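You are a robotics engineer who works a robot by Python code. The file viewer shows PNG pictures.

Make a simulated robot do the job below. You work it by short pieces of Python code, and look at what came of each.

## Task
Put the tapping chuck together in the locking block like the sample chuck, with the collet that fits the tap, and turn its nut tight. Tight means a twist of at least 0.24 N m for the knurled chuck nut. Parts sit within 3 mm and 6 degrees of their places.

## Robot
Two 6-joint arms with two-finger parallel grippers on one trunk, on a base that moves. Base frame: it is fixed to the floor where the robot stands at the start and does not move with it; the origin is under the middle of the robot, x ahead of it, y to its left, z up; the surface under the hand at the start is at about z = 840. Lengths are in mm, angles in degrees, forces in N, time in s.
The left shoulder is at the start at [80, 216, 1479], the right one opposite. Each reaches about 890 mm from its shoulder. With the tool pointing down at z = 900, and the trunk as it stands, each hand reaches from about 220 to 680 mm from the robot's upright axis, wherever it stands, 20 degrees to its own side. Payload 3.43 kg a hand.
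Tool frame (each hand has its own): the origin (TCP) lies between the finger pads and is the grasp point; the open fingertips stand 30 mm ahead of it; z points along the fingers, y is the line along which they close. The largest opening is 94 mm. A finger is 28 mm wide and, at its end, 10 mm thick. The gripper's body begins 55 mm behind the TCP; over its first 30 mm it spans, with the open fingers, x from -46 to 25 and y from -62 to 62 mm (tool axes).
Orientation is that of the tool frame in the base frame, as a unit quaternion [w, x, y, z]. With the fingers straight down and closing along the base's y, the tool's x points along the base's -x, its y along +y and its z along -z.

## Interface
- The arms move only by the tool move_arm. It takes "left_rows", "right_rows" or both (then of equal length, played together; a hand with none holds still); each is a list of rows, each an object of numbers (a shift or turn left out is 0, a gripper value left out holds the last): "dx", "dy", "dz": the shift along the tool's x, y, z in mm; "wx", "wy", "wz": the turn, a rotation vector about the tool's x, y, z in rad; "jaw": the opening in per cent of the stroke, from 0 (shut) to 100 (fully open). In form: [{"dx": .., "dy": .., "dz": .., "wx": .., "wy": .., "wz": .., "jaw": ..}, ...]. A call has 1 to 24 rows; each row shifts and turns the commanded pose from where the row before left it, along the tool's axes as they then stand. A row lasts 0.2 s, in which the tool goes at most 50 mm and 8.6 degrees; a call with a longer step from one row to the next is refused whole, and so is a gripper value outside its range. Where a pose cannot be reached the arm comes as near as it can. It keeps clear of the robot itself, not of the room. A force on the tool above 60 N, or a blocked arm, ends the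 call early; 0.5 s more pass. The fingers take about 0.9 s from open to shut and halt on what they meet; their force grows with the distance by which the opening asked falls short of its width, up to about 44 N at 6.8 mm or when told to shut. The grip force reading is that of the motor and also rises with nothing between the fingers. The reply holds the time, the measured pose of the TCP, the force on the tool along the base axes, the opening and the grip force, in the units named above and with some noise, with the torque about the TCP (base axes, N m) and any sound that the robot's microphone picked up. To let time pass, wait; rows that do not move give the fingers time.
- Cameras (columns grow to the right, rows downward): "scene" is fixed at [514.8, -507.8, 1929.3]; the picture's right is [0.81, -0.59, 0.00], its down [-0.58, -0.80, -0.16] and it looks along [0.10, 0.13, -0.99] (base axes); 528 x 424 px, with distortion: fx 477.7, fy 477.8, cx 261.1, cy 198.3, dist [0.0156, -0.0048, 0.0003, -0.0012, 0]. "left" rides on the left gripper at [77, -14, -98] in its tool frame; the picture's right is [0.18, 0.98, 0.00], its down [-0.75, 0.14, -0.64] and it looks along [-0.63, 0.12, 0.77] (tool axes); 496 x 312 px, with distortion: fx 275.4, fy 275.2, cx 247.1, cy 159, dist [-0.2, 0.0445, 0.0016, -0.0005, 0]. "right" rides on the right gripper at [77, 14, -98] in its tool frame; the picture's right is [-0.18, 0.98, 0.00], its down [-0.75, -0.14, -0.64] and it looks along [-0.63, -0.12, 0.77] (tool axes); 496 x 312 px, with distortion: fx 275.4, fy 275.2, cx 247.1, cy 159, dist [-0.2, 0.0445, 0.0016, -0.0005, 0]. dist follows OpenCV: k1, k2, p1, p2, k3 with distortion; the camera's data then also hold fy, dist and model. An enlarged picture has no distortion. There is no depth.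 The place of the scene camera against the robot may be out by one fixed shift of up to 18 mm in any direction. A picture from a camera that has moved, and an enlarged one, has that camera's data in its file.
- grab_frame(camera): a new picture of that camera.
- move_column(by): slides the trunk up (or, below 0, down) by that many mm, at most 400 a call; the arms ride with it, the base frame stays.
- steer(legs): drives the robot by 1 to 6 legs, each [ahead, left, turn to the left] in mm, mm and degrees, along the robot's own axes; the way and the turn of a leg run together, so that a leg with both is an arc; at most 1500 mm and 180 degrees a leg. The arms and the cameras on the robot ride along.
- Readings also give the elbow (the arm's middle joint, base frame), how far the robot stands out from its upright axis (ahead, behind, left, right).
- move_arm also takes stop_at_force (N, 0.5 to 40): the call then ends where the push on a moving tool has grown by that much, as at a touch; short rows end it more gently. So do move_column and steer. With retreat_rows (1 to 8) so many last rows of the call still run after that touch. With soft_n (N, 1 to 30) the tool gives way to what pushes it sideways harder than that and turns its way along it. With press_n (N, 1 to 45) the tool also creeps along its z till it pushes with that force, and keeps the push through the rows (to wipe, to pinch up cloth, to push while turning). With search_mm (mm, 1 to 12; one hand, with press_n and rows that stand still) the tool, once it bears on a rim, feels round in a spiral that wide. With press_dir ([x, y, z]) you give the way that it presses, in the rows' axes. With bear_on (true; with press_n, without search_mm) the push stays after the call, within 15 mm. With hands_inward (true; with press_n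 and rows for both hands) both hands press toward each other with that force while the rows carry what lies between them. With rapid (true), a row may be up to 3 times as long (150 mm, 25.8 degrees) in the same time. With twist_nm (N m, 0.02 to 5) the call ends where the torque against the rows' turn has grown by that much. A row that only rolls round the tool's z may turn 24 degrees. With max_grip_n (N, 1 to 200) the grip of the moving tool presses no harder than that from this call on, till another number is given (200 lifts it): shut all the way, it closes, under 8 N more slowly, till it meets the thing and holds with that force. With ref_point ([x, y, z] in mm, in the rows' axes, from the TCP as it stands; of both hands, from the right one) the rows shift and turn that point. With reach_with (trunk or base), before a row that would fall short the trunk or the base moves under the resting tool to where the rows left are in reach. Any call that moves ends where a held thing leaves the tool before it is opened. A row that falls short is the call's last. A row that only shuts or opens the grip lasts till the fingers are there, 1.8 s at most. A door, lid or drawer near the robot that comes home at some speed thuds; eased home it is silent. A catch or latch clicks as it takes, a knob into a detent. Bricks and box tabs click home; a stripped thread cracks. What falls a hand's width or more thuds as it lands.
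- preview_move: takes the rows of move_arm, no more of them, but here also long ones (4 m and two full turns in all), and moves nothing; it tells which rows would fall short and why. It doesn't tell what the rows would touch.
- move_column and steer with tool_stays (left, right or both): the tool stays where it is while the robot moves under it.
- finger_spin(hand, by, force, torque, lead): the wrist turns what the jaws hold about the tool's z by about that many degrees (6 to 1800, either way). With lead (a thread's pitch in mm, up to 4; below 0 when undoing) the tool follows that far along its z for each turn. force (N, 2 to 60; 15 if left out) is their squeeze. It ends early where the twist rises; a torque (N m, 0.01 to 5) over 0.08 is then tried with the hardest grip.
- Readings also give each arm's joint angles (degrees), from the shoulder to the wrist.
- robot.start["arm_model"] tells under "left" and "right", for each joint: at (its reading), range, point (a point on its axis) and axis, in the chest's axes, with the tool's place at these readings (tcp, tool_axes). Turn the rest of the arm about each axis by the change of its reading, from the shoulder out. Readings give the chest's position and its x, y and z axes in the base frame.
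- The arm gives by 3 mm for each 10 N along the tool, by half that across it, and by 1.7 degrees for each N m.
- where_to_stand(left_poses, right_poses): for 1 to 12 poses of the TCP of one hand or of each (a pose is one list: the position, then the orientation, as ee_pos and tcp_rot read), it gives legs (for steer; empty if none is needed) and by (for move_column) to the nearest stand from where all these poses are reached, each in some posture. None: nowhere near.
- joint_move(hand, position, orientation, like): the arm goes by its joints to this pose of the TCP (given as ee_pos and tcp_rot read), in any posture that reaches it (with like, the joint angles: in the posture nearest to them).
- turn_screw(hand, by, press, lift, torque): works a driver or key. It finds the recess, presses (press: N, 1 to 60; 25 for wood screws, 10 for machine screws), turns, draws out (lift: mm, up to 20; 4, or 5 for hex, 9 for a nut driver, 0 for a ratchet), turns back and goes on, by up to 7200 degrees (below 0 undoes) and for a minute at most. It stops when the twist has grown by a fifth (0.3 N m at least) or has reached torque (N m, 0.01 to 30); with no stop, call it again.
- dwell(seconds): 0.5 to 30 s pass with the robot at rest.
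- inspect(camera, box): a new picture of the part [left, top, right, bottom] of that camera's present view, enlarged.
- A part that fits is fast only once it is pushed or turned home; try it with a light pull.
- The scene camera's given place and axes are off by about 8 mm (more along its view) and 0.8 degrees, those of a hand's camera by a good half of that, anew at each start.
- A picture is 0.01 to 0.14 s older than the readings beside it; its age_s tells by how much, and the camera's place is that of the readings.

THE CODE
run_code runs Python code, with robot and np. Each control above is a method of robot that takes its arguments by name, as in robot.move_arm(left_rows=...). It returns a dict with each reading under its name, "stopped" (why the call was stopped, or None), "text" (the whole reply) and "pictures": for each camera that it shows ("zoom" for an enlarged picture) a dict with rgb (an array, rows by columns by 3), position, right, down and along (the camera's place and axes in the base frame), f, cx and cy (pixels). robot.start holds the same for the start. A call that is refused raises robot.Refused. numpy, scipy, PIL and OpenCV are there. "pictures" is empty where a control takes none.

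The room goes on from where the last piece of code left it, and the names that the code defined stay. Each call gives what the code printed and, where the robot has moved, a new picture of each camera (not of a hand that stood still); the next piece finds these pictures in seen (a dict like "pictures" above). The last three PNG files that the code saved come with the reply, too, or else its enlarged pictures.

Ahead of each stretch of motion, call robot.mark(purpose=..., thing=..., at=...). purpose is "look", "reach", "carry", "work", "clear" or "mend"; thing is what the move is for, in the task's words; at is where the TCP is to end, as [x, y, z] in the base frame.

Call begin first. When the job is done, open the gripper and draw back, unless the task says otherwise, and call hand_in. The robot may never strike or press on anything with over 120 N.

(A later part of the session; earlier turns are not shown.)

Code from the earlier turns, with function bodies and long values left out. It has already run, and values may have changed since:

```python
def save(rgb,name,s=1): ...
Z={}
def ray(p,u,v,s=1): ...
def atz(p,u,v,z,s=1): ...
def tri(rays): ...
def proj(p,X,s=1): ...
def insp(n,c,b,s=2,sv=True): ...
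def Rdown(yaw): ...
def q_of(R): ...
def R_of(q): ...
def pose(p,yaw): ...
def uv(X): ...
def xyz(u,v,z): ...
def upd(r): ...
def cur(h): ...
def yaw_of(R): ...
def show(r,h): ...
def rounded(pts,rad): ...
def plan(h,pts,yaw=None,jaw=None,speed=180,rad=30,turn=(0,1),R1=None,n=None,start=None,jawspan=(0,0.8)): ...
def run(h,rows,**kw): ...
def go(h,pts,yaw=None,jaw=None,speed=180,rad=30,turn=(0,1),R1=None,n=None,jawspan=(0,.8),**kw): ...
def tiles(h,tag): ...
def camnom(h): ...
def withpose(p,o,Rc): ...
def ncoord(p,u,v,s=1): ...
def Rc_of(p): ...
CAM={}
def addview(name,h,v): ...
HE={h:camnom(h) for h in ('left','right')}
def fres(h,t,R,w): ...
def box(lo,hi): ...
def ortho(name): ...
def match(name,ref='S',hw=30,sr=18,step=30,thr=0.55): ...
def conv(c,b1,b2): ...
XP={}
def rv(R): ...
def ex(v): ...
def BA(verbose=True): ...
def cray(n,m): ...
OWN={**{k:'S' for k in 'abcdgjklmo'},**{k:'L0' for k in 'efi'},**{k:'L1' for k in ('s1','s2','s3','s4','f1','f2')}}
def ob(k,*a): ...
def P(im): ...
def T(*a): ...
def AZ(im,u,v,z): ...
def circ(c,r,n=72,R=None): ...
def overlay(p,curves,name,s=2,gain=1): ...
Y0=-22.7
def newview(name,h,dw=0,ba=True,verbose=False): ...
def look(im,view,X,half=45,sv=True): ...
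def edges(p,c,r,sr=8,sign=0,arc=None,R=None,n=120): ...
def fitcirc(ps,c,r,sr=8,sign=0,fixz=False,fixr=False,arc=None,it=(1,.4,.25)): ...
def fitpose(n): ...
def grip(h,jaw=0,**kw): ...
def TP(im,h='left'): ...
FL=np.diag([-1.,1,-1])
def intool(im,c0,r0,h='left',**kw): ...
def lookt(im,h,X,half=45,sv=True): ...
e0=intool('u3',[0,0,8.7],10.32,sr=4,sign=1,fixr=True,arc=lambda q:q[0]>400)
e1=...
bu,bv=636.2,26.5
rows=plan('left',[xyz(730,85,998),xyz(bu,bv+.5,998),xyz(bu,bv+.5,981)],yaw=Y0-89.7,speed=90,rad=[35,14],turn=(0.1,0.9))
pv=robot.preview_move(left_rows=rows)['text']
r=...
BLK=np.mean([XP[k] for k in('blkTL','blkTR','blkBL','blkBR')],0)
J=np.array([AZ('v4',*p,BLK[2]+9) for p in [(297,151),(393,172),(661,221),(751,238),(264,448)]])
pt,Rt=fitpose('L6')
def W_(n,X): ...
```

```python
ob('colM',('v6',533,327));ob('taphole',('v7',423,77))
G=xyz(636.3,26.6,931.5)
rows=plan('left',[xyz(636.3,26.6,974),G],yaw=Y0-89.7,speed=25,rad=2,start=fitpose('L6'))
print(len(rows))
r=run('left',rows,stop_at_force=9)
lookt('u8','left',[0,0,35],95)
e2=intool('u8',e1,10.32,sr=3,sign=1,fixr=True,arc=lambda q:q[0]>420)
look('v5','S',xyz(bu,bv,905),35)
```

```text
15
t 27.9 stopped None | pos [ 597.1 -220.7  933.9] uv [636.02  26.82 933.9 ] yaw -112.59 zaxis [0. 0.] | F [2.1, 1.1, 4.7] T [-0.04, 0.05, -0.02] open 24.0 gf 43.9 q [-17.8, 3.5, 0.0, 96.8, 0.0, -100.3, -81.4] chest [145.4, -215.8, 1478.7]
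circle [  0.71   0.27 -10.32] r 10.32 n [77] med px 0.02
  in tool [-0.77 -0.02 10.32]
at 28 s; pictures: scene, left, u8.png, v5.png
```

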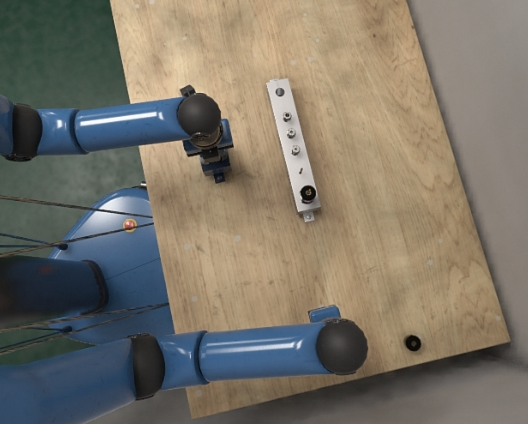

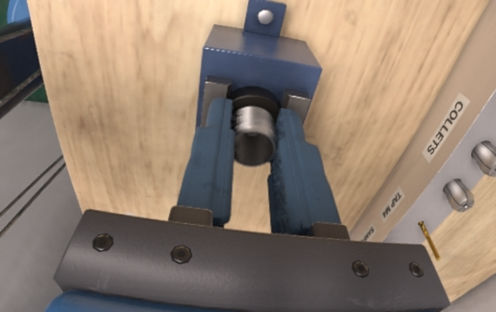

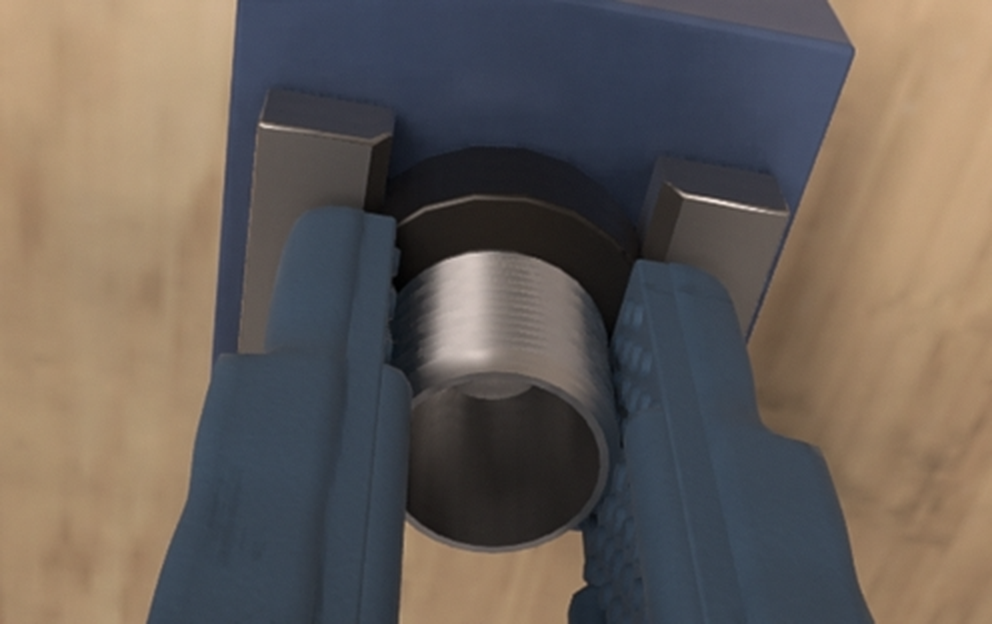

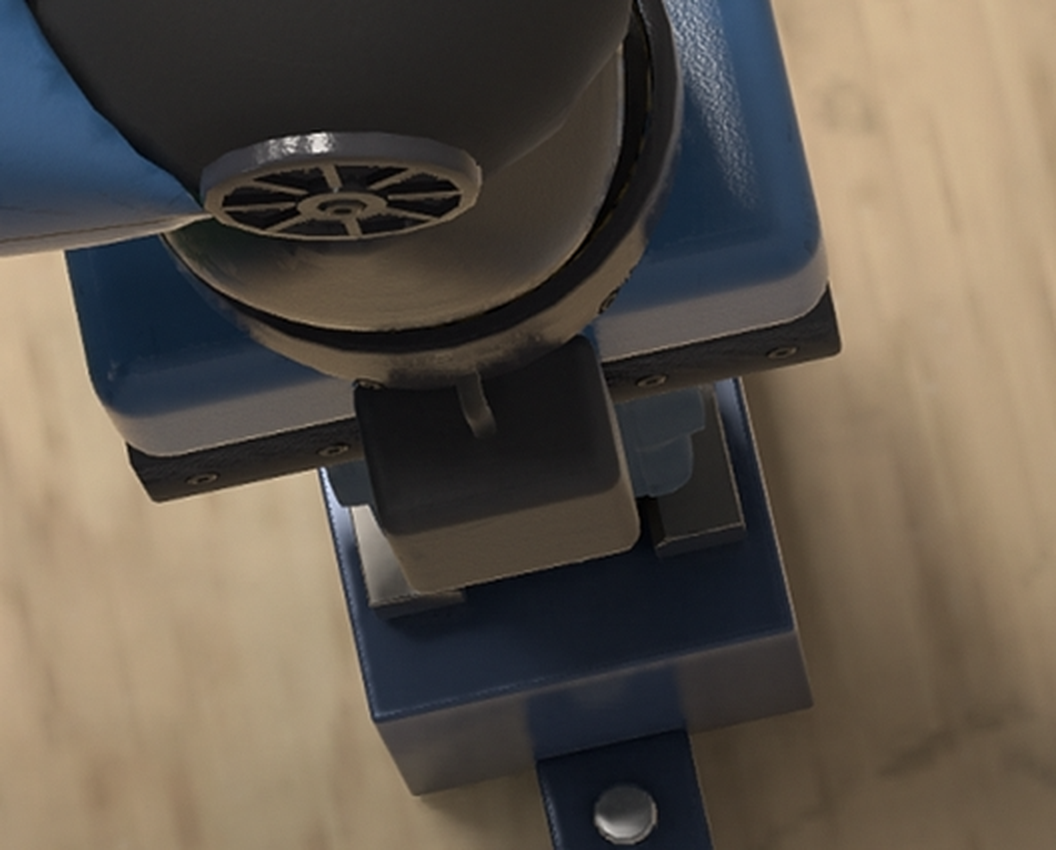

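```python
def profile(im,C,pts):
    p=P(im);X=atz(p,*pts[0],C[2],2);a=X-C;a/=np.linalg.norm(a);nrm=np.cross(a,[0,0,1]);out=[]
    for q in pts:
        o,d=ray(p,*q,2);X=o+d*((C-o)@nrm)/(d@nrm);out.append(((X-C)@a,X[2]-C[2]))
    return np.array(out)
BA(False)
print(profile('v6',XP['colM'],[(533,262),(497,214),(466,192),(365,131)]))
print(profile('t2',XP['colM'],[(473,209),(500,145),(535,122),(668,77)]))
print(profile('t2',XP['colM'],[(665,397),(737,380),(765,357),(828,255)]))
print('sample collet top',T(('s1',327,407),('g',506,395)))
robot.mark(purpose='clear',thing='chuck body',at=xyz(636.3,26.6,975).tolist())
r=grip('left',36)
cu,cv,cz=uv(XP['colM']);print(cu,cv,cz)
robot.mark(purpose='reach',thing='collet that fits the tap',at=xyz(cu,cv,928).tolist())
rows=plan('left',[xyz(636.3,26.6,980),xyz(cu,cv,972),xyz(cu,cv,949)],yaw=Y0-89.7,jaw=34,speed=170,rad=[22,20])
pv=robot.preview_move(left_rows=rows)['text'];print(len(rows),pv)
if 'every row' in pv and r['left_opening']>32:
    r=run('left',rows)
    newview('L7','left')
    look('x1','L7',XP['colM']-[0,0,5],50)
    look('x2','S',xyz(bu,bv,905),25)
    look('x3','L7',xyz(bu,bv,910),45)
```

```text
sd left [0.32 0.19 0.54 0.67 0.77 1.12] right [0.45 0.27 0.68 1.03 1.12 1.34] zt 0.6026635223240426
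[[  7.74   0.  ]
 [ 10.19  -4.53]
 [ 10.06  -8.57]
 [  8.26 -22.77]]
[[  7.73   0.  ]
 [  9.89  -4.9 ]
 [  9.91  -9.12]
 [  7.81 -25.08]]
[[  8.06   0.  ]
 [ 10.19  -5.17]
 [ 10.3   -9.05]
 [  8.11 -24.43]]
sample collet top (array([ 816.93, -113.23,  930.05]), [0.14, 0.14])
t 29.1 stopped None | pos [ 598.1 -220.3  933.7] uv [636.79  27.58 933.7 ] yaw -112.59 zaxis [-0.06  0.1 ] | F [0.6, 0.8, -0.7] T [-0.03, 0.03, 0.02] open 35.7 gf 0.1 q [-17.8, 3.7, 0.0, 96.6, 0.0, -100.4, -81.4] chest [145.7, -216.1, 1478.6]
816.4142614990395 31.930946052171702 908.1199900780647
10 every row is in reach
t 31.4 stopped None | pos [ 764.4 -285.   946.4] uv [815.17  32.06 946.4 ] yaw -112.17 zaxis [-0.13 -0.22] | F [-0.6, 0.9, 0.1] T [-0.05, -0.02, -0.01] open 35.7 gf 0.0 q [-14.5, 35.6, 0.0, 51.3, 0.2, -87.1, -84.2] chest [145.2, -216.0, 1478.6]
L7 cam in tool [ 77.15 -14.51 -98.93] [ 77.15 -14.51 -98.93]
L7 88 [ 1.33 -0.94  0.95] [1.64 0.98 0.03]
sd left [0.29 0.19 0.49 0.62 0.7  1.09] right [0.42 0.26 0.63 1.03 1.12 1.33] zt 0.5323465487442177
L7 tcp meas [815.05  32.45 946.63] fit [815.53  32.36 946.79] yaw -89.37 tilt uv [-0.15 -0.14]
at 31 s; pictures: scene, left, x1.png, x2.png, x3.png
```

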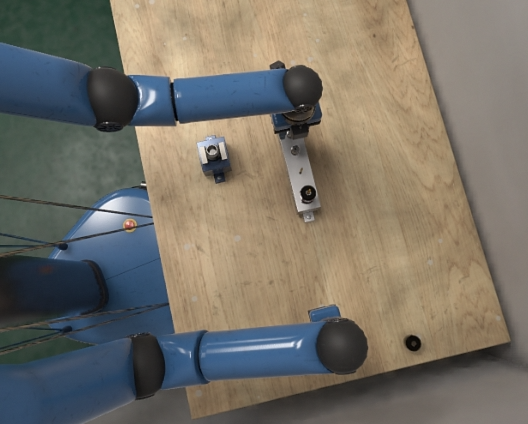

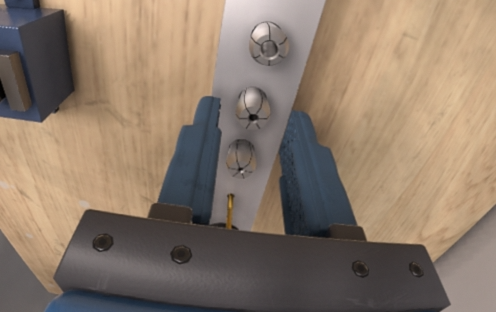

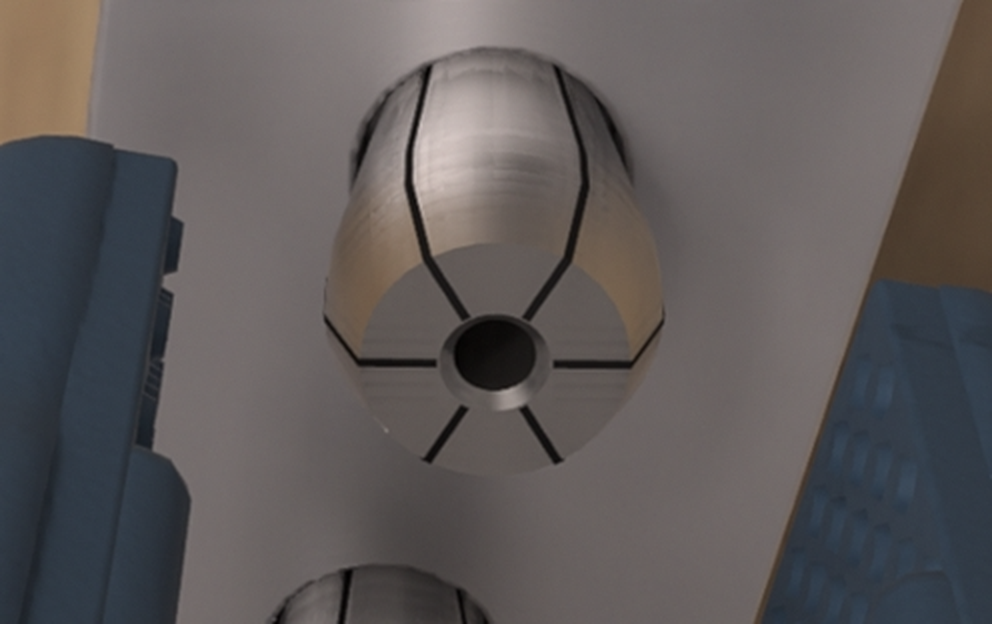

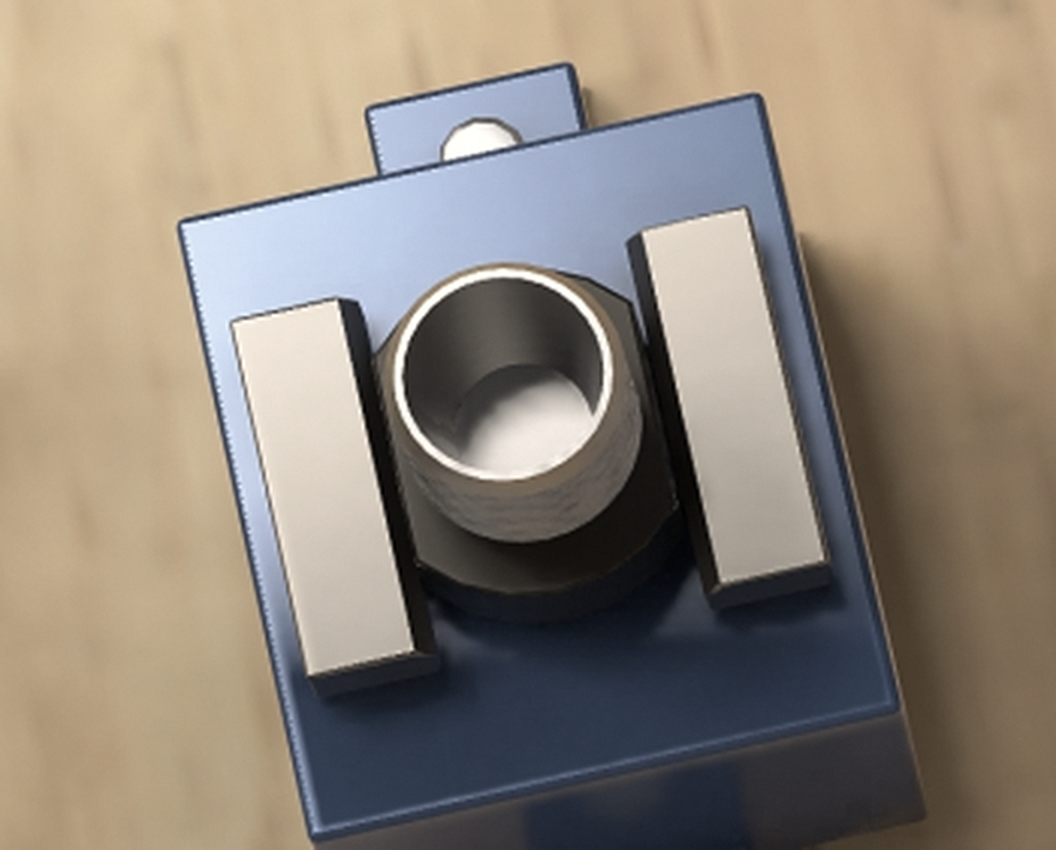

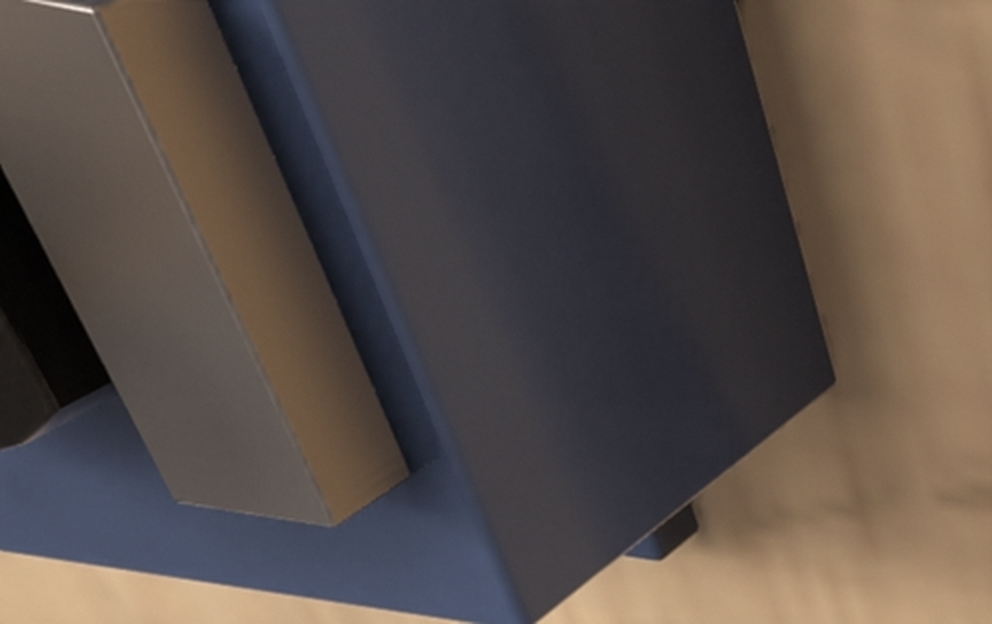

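```python
ob('colM',('x1',496,363));BA(False)
SOCK,_=fitcirc([P('x2')],atz(P('x2'),503,372,923.8,2),10.32,sr=3,sign=1,fixz=True)
cb,_=fitcirc([P('x1')],XP['colM']-[0,0,1],2.4,sr=3,sign=1,fixz=True)
cu,cv,cz=uv(XP['colM']);print(cu,cv,cz)
r=run('left',plan('left',[xyz(cu,cv,cz+18.8)],yaw=Y0-89.7,jaw=28,speed=45,start=fitpose('L7')))
r=grip('left')
lookt('x4','left',[0,0,25],50)
print(r.get('left_mean force'))
```

```text
sd left [0.29 0.18 0.49 0.61 0.69 1.08] right [0.42 0.26 0.63 1.03 1.12 1.33] zt 0.5309000384979565
circle [636.12  26.45 923.8 ] r 10.32 n [106] med px 0.01
circle [816.23  32.09 907.2 ] r 2.53 n [92] med px 0.33
816.2834690869778 31.985250361996815 908.2008913490237
t 32.6 stopped None | pos [ 764.1 -285.5  926.5] uv [815.09  31.49 926.5 ] yaw -112.68 zaxis [-0.1  -0.06] | F [-0.1, 0.0, 0.1] T [0.01, -0.03, 0.0] open 28.0 gf 0.1 q [-14.5, 36.9, 0.0, 45.3, 0.2, -82.4, -84.7] chest [145.4, -216.2, 1478.6]
t 33.6 stopped None | pos [ 764.5 -285.4  926.6] uv [815.42  31.73 926.6 ] yaw -112.59 zaxis [ 0.   -0.41] | F [1.5, -0.9, 0.8] T [0.0, -0.02, 0.01] open 18.6 gf 44.4 q [-14.5, 36.5, 0.0, 46.2, 0.2, -82.3, -84.7] chest [145.5, -216.3, 1478.6]
[0.34, -0.23, 0.22]
at 34 s; pictures: scene, left, x4.png
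```

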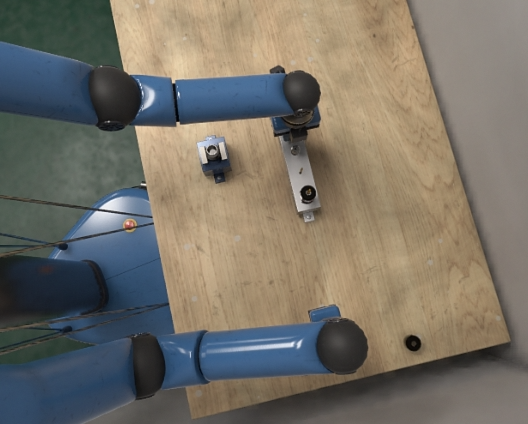

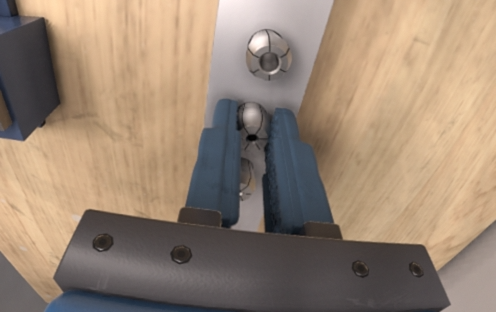

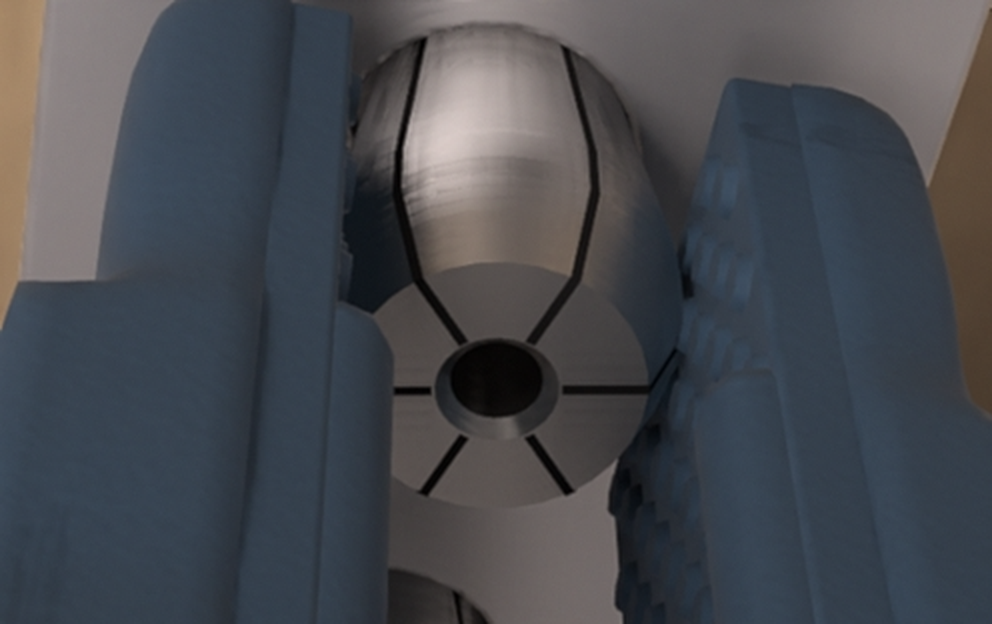

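```python
print(FL@atz(TP('x4'),497,389,-18.4,2))
su,sv,sz=uv(SOCK)
robot.mark(purpose='carry',thing='collet that fits the tap',at=xyz(su,sv,954.5).tolist())
p0,_=cur('left')
rows=plan('left',[np.r_[p0[:2],965],xyz(690,sv,994),xyz(su,sv,994),xyz(su,sv,982)],yaw=Y0-89.7,speed=100,rad=[18,30,12])
pv=robot.preview_move(left_rows=rows)['text'];print(len(rows),pv)
if 'every row' in pv:
    r=run('left',rows)
    newview('L8','left')
    lookt('x5','left',[0,0,35],65);OWN['x5']='L8'
    look('x6','S',xyz(bu,bv,925),25)
```

```text
[-0.08  0.07 18.4 ]
16 every row is in reach
t 37.2 stopped None | pos [ 597.1 -221.8  981.3] uv [636.44  25.81 981.3 ] yaw -112.59 zaxis [0.13 0.22] | F [1.6, 0.7, -1.4] T [0.01, 0.01, 0.01] open 18.6 gf 43.7 q [-18.1, 4.6, 0.0, 104.0, -0.4, -108.7, -81.2] chest [145.5, -216.2, 1478.6]
L8 cam in tool [ 76.2  -14.13 -99.07] [ 76.2  -14.13 -99.07]
L8 37 [-0.92 -0.91  0.94] [0.15 0.77 0.02]
sd left [0.27 0.18 0.47 0.61 0.67 1.06] right [0.41 0.26 0.61 1.03 1.12 1.32] zt 0.5143985470655303
L8 tcp meas [636.5   25.72 981.6 ] fit [636.47  26.16 981.65] yaw -89.94 tilt uv [0.01 0.35]
at 37 s; pictures: scene, left, x5.png, x6.png
```

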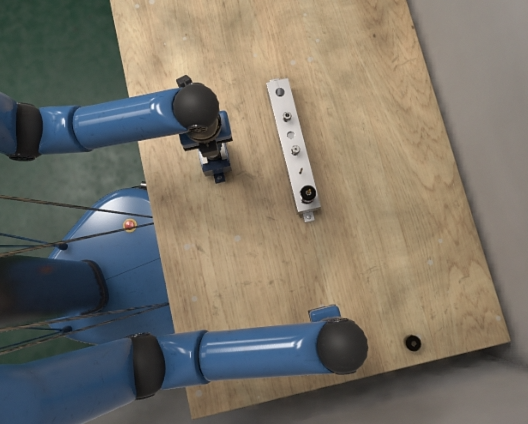

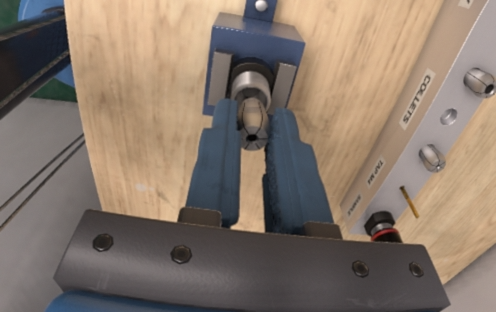

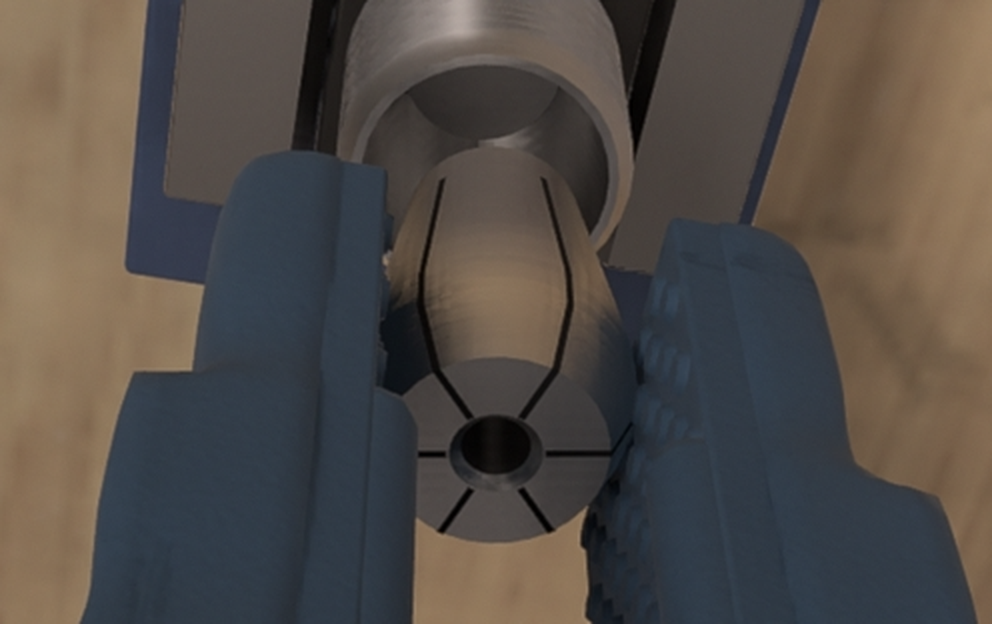

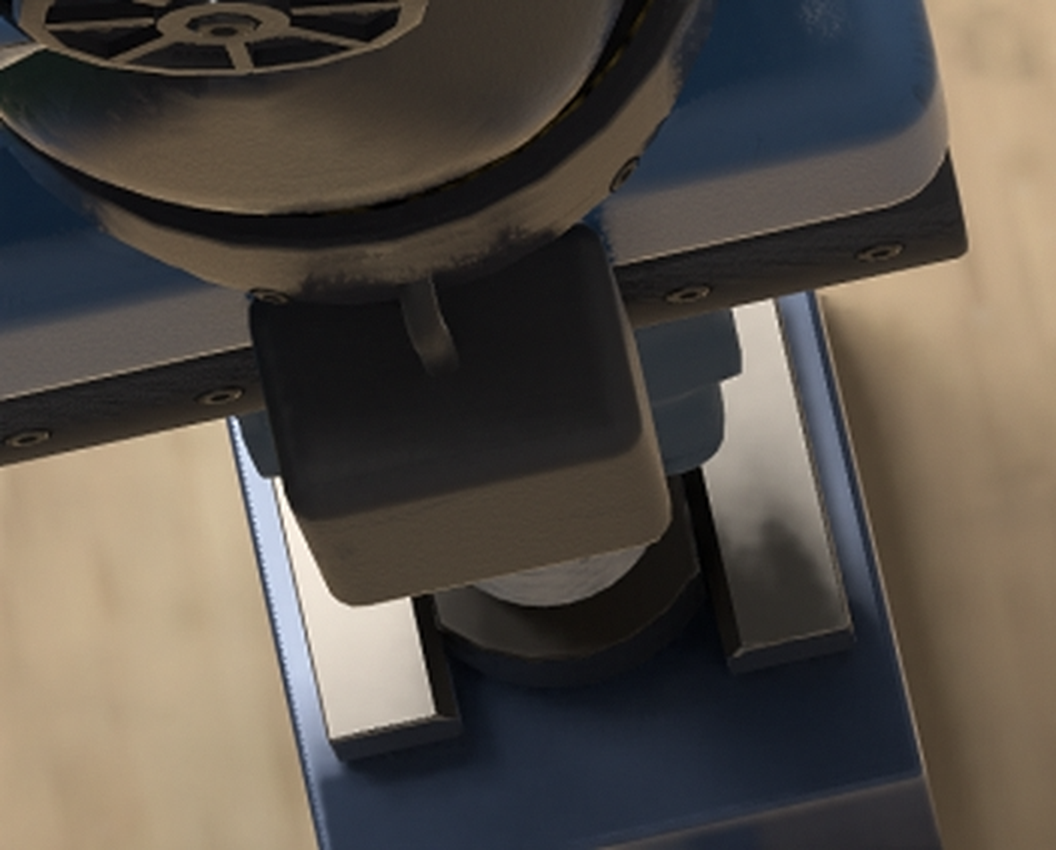

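```python
ob('blkBL',('x5',125,271));BA(False)
SOCK,_=fitcirc([P('x2'),P('x5')],SOCK,10.32,sr=2.5,sign=1,fixr=True)
su,sv,sz=uv(SOCK)
print('collet',FL@atz(TP('x5'),496,453,-18.4,2),uv(W_('L8',[0,0,50])))
r=run('left',plan('left',[xyz(su,sv,972),xyz(su,sv,sz+29.8)],yaw=Y0-89.8,speed=25,rad=3,start=fitpose('L8')),stop_at_force=4)
lookt('x7','left',[0,0,30],65)
```

```text
sd left [0.27 0.18 0.47 0.6  0.67 1.06] right [0.41 0.26 0.61 1.03 1.12 1.33] zt 0.5148654025350377
circle [636.05  26.32 924.05] r 10.32 n [106, 73] med px 0.00
collet [-0.08  0.05 18.4 ] [636.46  26.6  931.48]
t 38.9 stopped None | pos [ 595.6 -221.9  955.9] uv [635.1   25.13 955.9 ] yaw -112.59 zaxis [0.13 0.22] | F [-0.3, 0.7, 1.0] T [-0.02, 0.03, -0.02] open 18.6 gf 44.1 q [-18.1, 4.0, 0.0, 100.1, -0.3, -104.1, -81.2] chest [145.4, -216.2, 1478.6]
at 39 s; pictures: scene, left, x7.png
```

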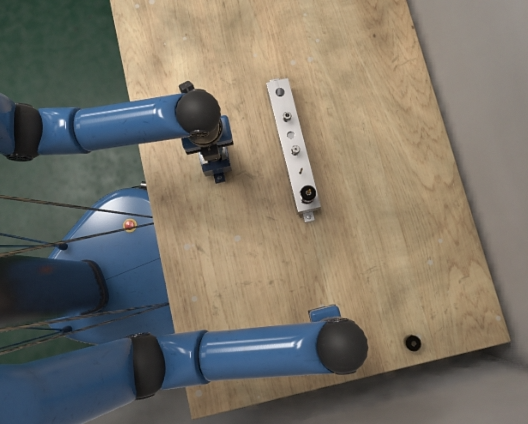

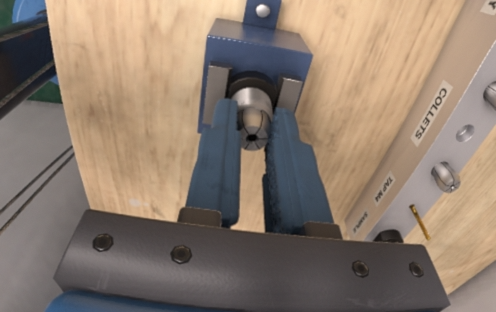

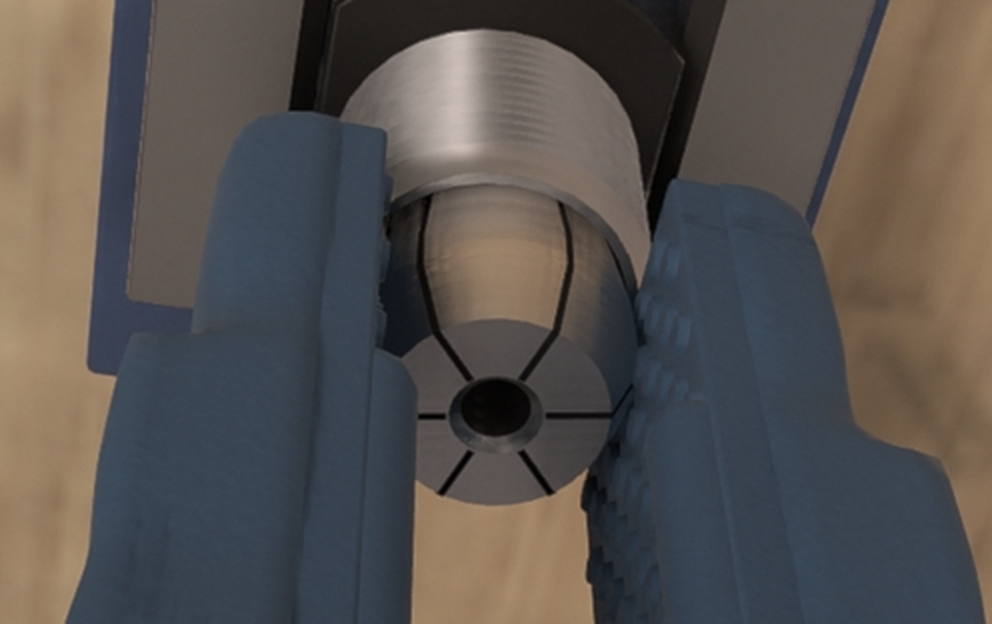

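```python
r=upd(robot.move_arm(left_rows=[{'dx':0.5,'dy':0.6,'dz':1.3}]));show(r,'left')
robot.mark(purpose='clear',thing='collet that fits the tap',at=xyz(su,sv,990).tolist())
r=grip('left',28)
TT=T(('k',598,618),('s1',788,530),('i',198,586),('v7',535,251));print(TT,uv(XP['taphole']))
tu,tv,tz=TT[0]
robot.mark(purpose='reach',thing='tap',at=xyz(tu,tv,tz+8).tolist())
p0,_=cur('left')
rows=plan('left',[np.r_[p0[:2],992],xyz(tu,tv,988),xyz(tu,tv,966)],yaw=Y0-89.8,jaw=28,speed=170,rad=[20,18])
for w in rows[4:]: w['jaw']=24/.94
pv=robot.preview_move(left_rows=rows)['text'];print(len(rows),pv)
if 'every row' in pv and r['left_opening']>25:
    r=run('left',rows)
    newview('L9','left')
    look('y1','L9',xyz(tu,tv,908),50)
    look('y2','S',xyz(bu,bv,925),18)
    look('y3','L9',xyz(bu,bv,925),45)
```

```text
t 39.3 stopped None | pos [ 595.6 -221.9  955.9] uv [635.1   25.13 955.9 ] yaw -112.59 zaxis [0.13 0.22] | F [0.0, 1.0, 6.5] T [0.05, 0.1, 0.01] open 18.6 gf 43.9 q [-18.1, 4.0, 0.0, 100.0, -0.3, -104.0, -81.2] chest [145.7, -215.7, 1479.2]
t 41.0 stopped None | pos [ 596.  -222.1  955.5] uv [635.54  25.1  955.5 ] yaw -112.59 zaxis [0.13 0.22] | F [-0.1, 0.5, 0.3] T [0.02, -0.02, 0.02] open 28.4 gf 0.1 q [-18.1, 4.0, 0.0, 100.0, -0.3, -104.1, -81.2] chest [145.9, -216.1, 1478.0]
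(array([816.82, -57.88, 925.53]), [0.25, 0.28, 0.24, 0.09]) [816.59 -58.03 886.11]
11 every row is in reach
t 43.6 stopped None | pos [ 733.3 -369.   964.9] uv [818.9  -57.43 964.9 ] yaw -112.18 zaxis [ 0.06 -0.1 ] | F [-0.3, -0.2, -0.3] T [0.01, -0.01, 0.0] open 24.5 gf 0.0 q [-23.4, 39.3, 0.0, 48.1, 0.0, -87.3, -75.4] chest [145.8, -216.1, 1478.0]
L9 cam in tool [ 78.57 -14.52 -98.81] [ 78.57 -14.52 -98.81]
L9 192 [ 0.76 -1.31  0.96] [2.05 0.91 0.02]
sd left [0.25 0.17 0.44 0.55 0.61 1.02] right [0.39 0.26 0.57 1.03 1.11 1.31] zt 0.4803269482076053
L9 tcp meas [818.67 -56.39 965.1 ] fit [818.81 -56.33 965.47] yaw -89.54 tilt uv [0.09 0.  ]
at 44 s; pictures: scene, left, y1.png, y2.png, y3.png
```

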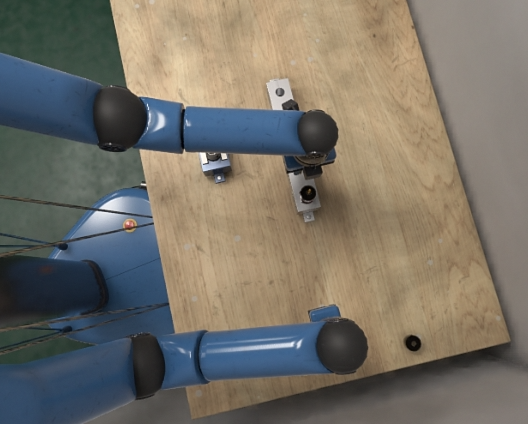

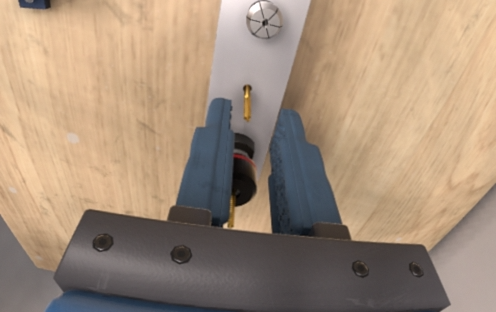

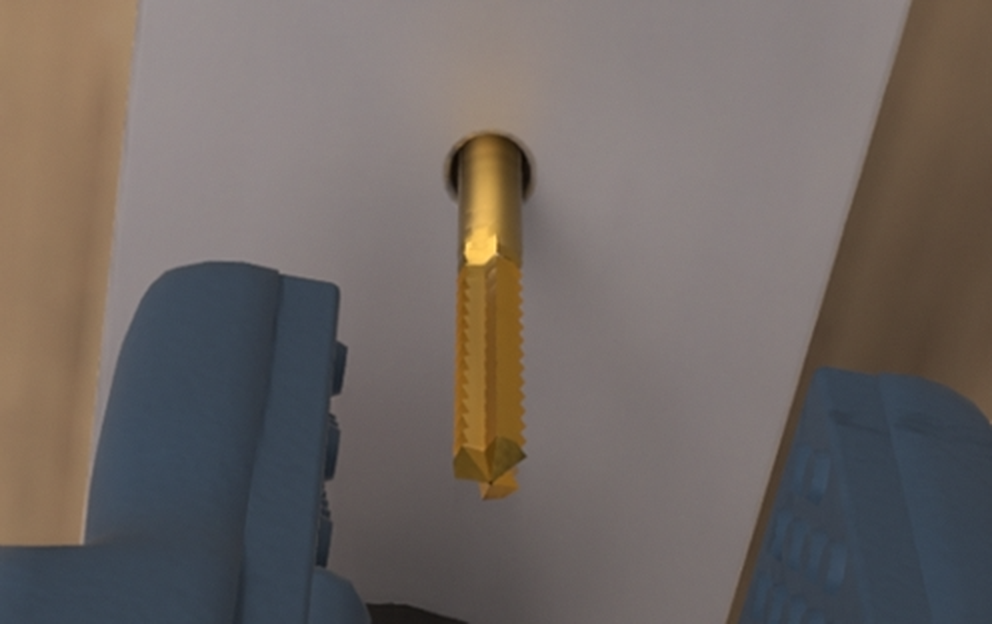

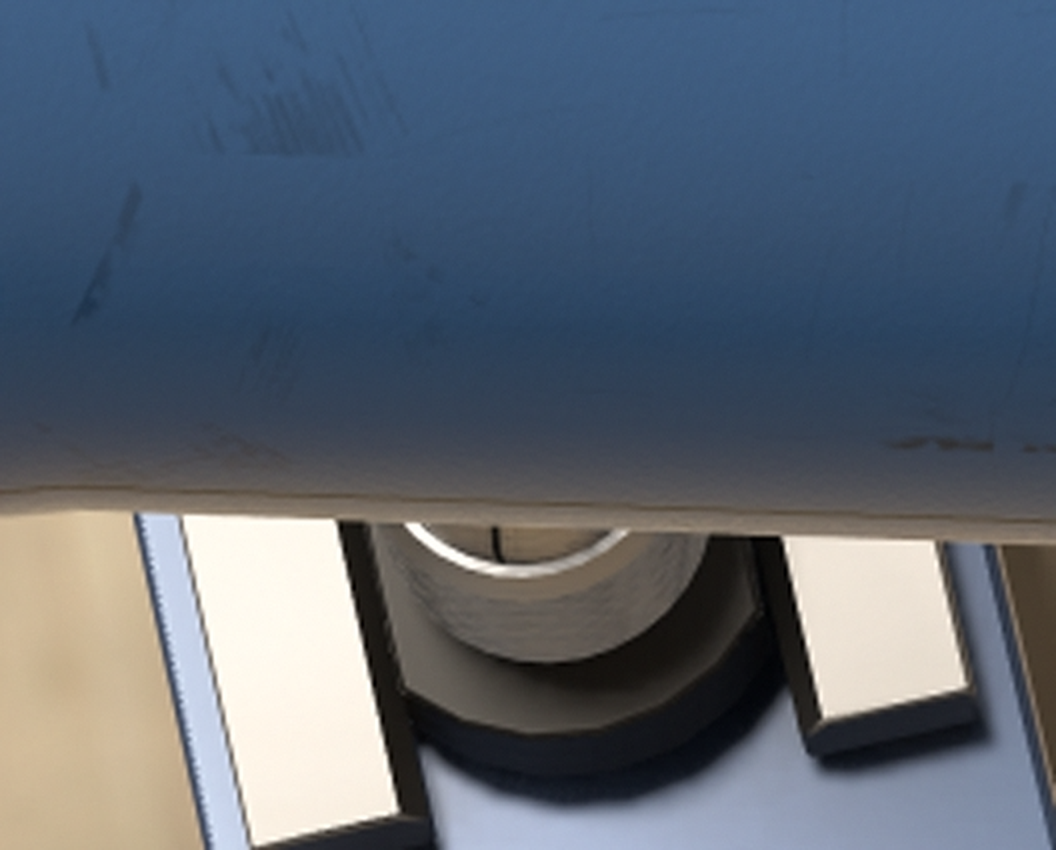

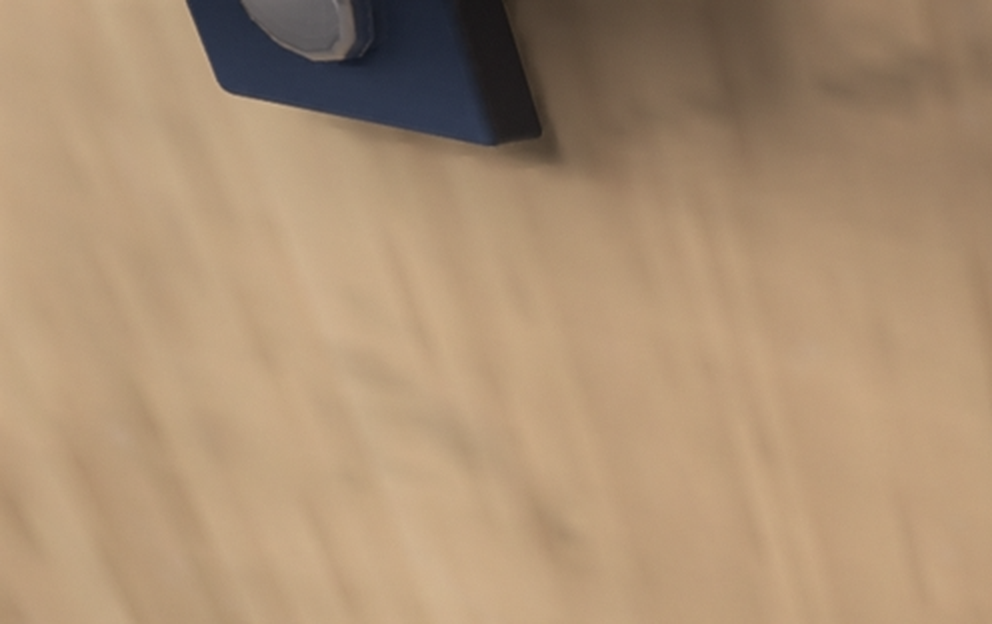

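```python
ob('taphole',('y1',491,172));ob('taptip',('k',598,620),('s1',789,533),('y1',491,482),('v7',537,253),('i',197,588));BA(False)
print(uv(XP['taphole']),uv(XP['taptip']))
TM=XP['taphole']*.4+XP['taptip']*.6;tu,tv,_=uv(TM)
r=run('left',plan('left',[xyz(tu,tv,950),xyz(tu,tv,932)],yaw=Y0-89.8,jaw=14,speed=50,rad=8,start=fitpose('L9')))
newview('L10','left')
look('y4','L10',xyz(tu,tv,905),55)
pt,Rt=fitpose('L10');print('hole in tool',Rt.T@(XP['taphole']-pt),'tip',Rt.T@(XP['taptip']-pt))
overlay(P('y4'),[circ(XP['taphole'],3.2,24),np.linspace(XP['taphole'],XP['taptip'],12)],'y4o.png')
```

```text
sd left [0.25 0.17 0.44 0.55 0.61 1.02] right [0.39 0.26 0.57 1.03 1.11 1.31] zt 0.47966202625816373
[816.62 -58.05 886.15] [816.82 -57.97 926.09]
t 44.8 stopped None | pos [ 732.1 -369.8  930.9] uv [818.1  -58.63 930.9 ] yaw -112.17 zaxis [0. 0.] | F [-0.5, 0.3, 0.1] T [-0.03, -0.01, 0.03] open 14.4 gf 0.0 q [-23.6, 41.0, 0.0, 38.6, 0.0, -79.6, -75.2] chest [146.0, -216.1, 1478.0]
L10 cam in tool [ 77.83 -15.96 -98.8 ] [ 77.83 -15.96 -98.8 ]
L10 95 [-0.78 -0.63  0.95] [1.68 0.56 0.02]
sd left [0.24 0.17 0.43 0.51 0.57 1.  ] right [0.38 0.26 0.56 1.03 1.11 1.3 ] zt 0.462127432142041
L10 tcp meas [817.2  -58.04 931.16] fit [816.5  -57.55 931.06] yaw -89.55 tilt uv [-0.04  0.05]
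hole in tool [-0.62  0.23 44.96] tip [-0.51  0.41  5.  ]
at 45 s; pictures: scene, left, y4.png, y4o.png
```

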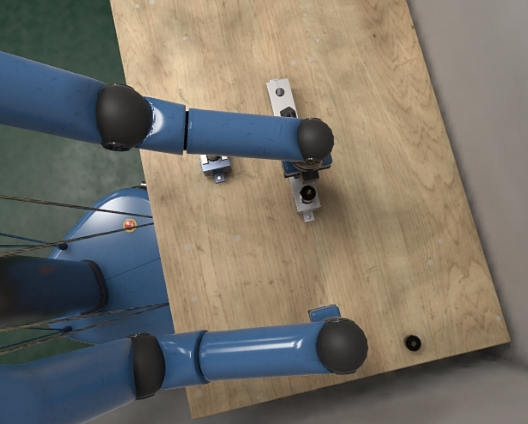

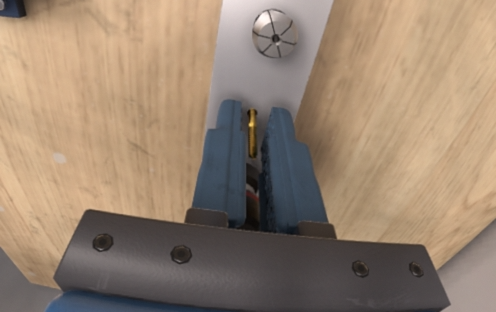

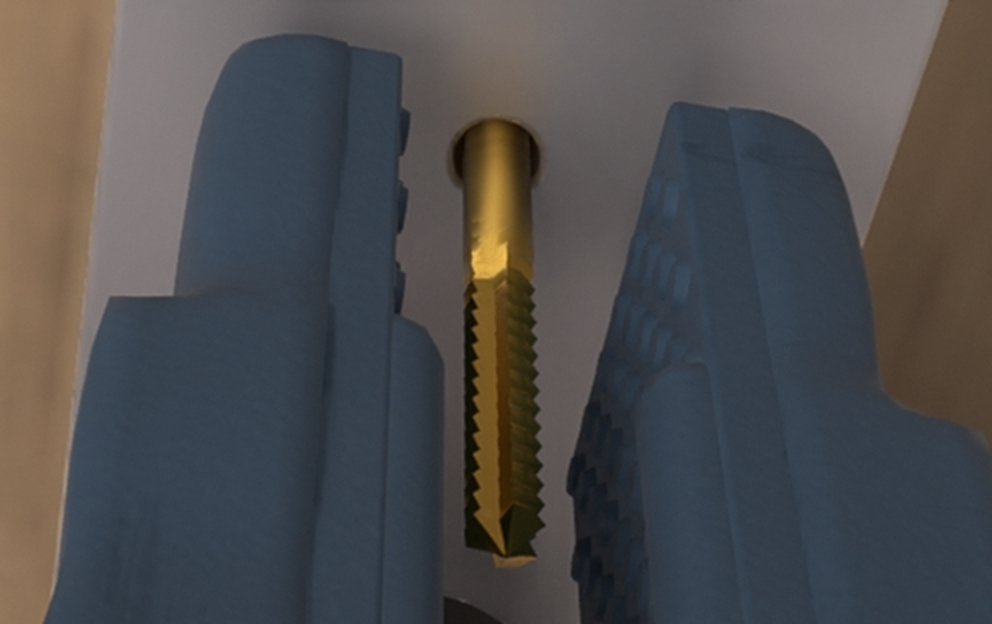

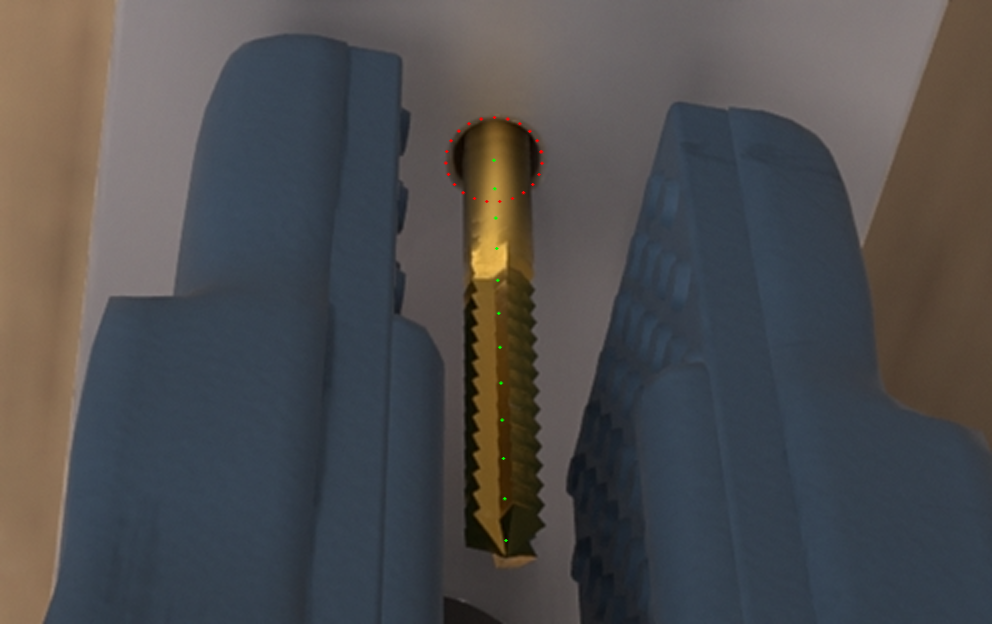

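```python
ob('taphole',('y4',495,159));ob('taptip',('y4',505,555))
r=grip('left');print(r.get('left_mean force'))
lookt('y5','left',[0,0,55],42)
p0,_=fitpose('L10')
robot.mark(purpose='carry',thing='tap',at=xyz(su,sv,969).tolist())
rows=plan('left',[np.r_[p0[:2],992],xyz(700,0,1014),xyz(su,sv+.6,1013)],yaw=Y0-89.8,speed=90,rad=[25,30],start=fitpose('L10'))
pv=robot.preview_move(left_rows=rows)['text'];print(len(rows),pv)
if 'every row' in pv and 1<r['left_opening']<6:
    r=run('left',rows)
    newview('L11','left')
    lookt('y6','left',[0,0,68],42);OWN['y6']='L11'
    look('y7','S',xyz(bu,bv,935),18)
```

```text
t 45.5 stopped None | pos [ 732.3 -370.   930.5] uv [818.36 -58.74 930.5 ] yaw -112.84 zaxis [-0.1  -0.06] | F [-0.3, -0.2, -0.4] T [0.01, 0.02, 0.02] open 3.1 gf 43.7 q [-23.6, 41.2, 0.0, 38.3, 0.0, -79.4, -75.8] chest [145.9, -216.1, 1478.0]
[-0.1, -0.13, 0.06]
21 every row is in reach
t 50.0 stopped None | pos [ 597.4 -220.5 1012. ] uv [ 636.22   27.12 1012.  ] yaw -112.84 zaxis [-0.1  -0.06] | F [0.3, -0.5, 0.3] T [-0.01, 0.02, 0.04] open 3.1 gf 44.1 q [-17.6, 5.8, 0.0, 108.3, 0.0, -114.1, -81.7] chest [145.7, -216.0, 1478.0]
L11 cam in tool [  77.01  -14.72 -100.61] [  77.01  -14.72 -100.61]
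L11 49 [0.77 0.42 0.95] [0.2  0.3  0.01]
sd left [0.24 0.17 0.42 0.51 0.55 0.98] right [0.38 0.26 0.56 1.03 1.11 1.29] zt 0.46055705690762044
L11 tcp meas [ 636.19   27.4  1013.13] fit [ 636.79   28.   1012.46] yaw -90.06 tilt uv [0.05 0.04]
at 50 s; pictures: scene, left, y5.png, y6.png, y7.png
```

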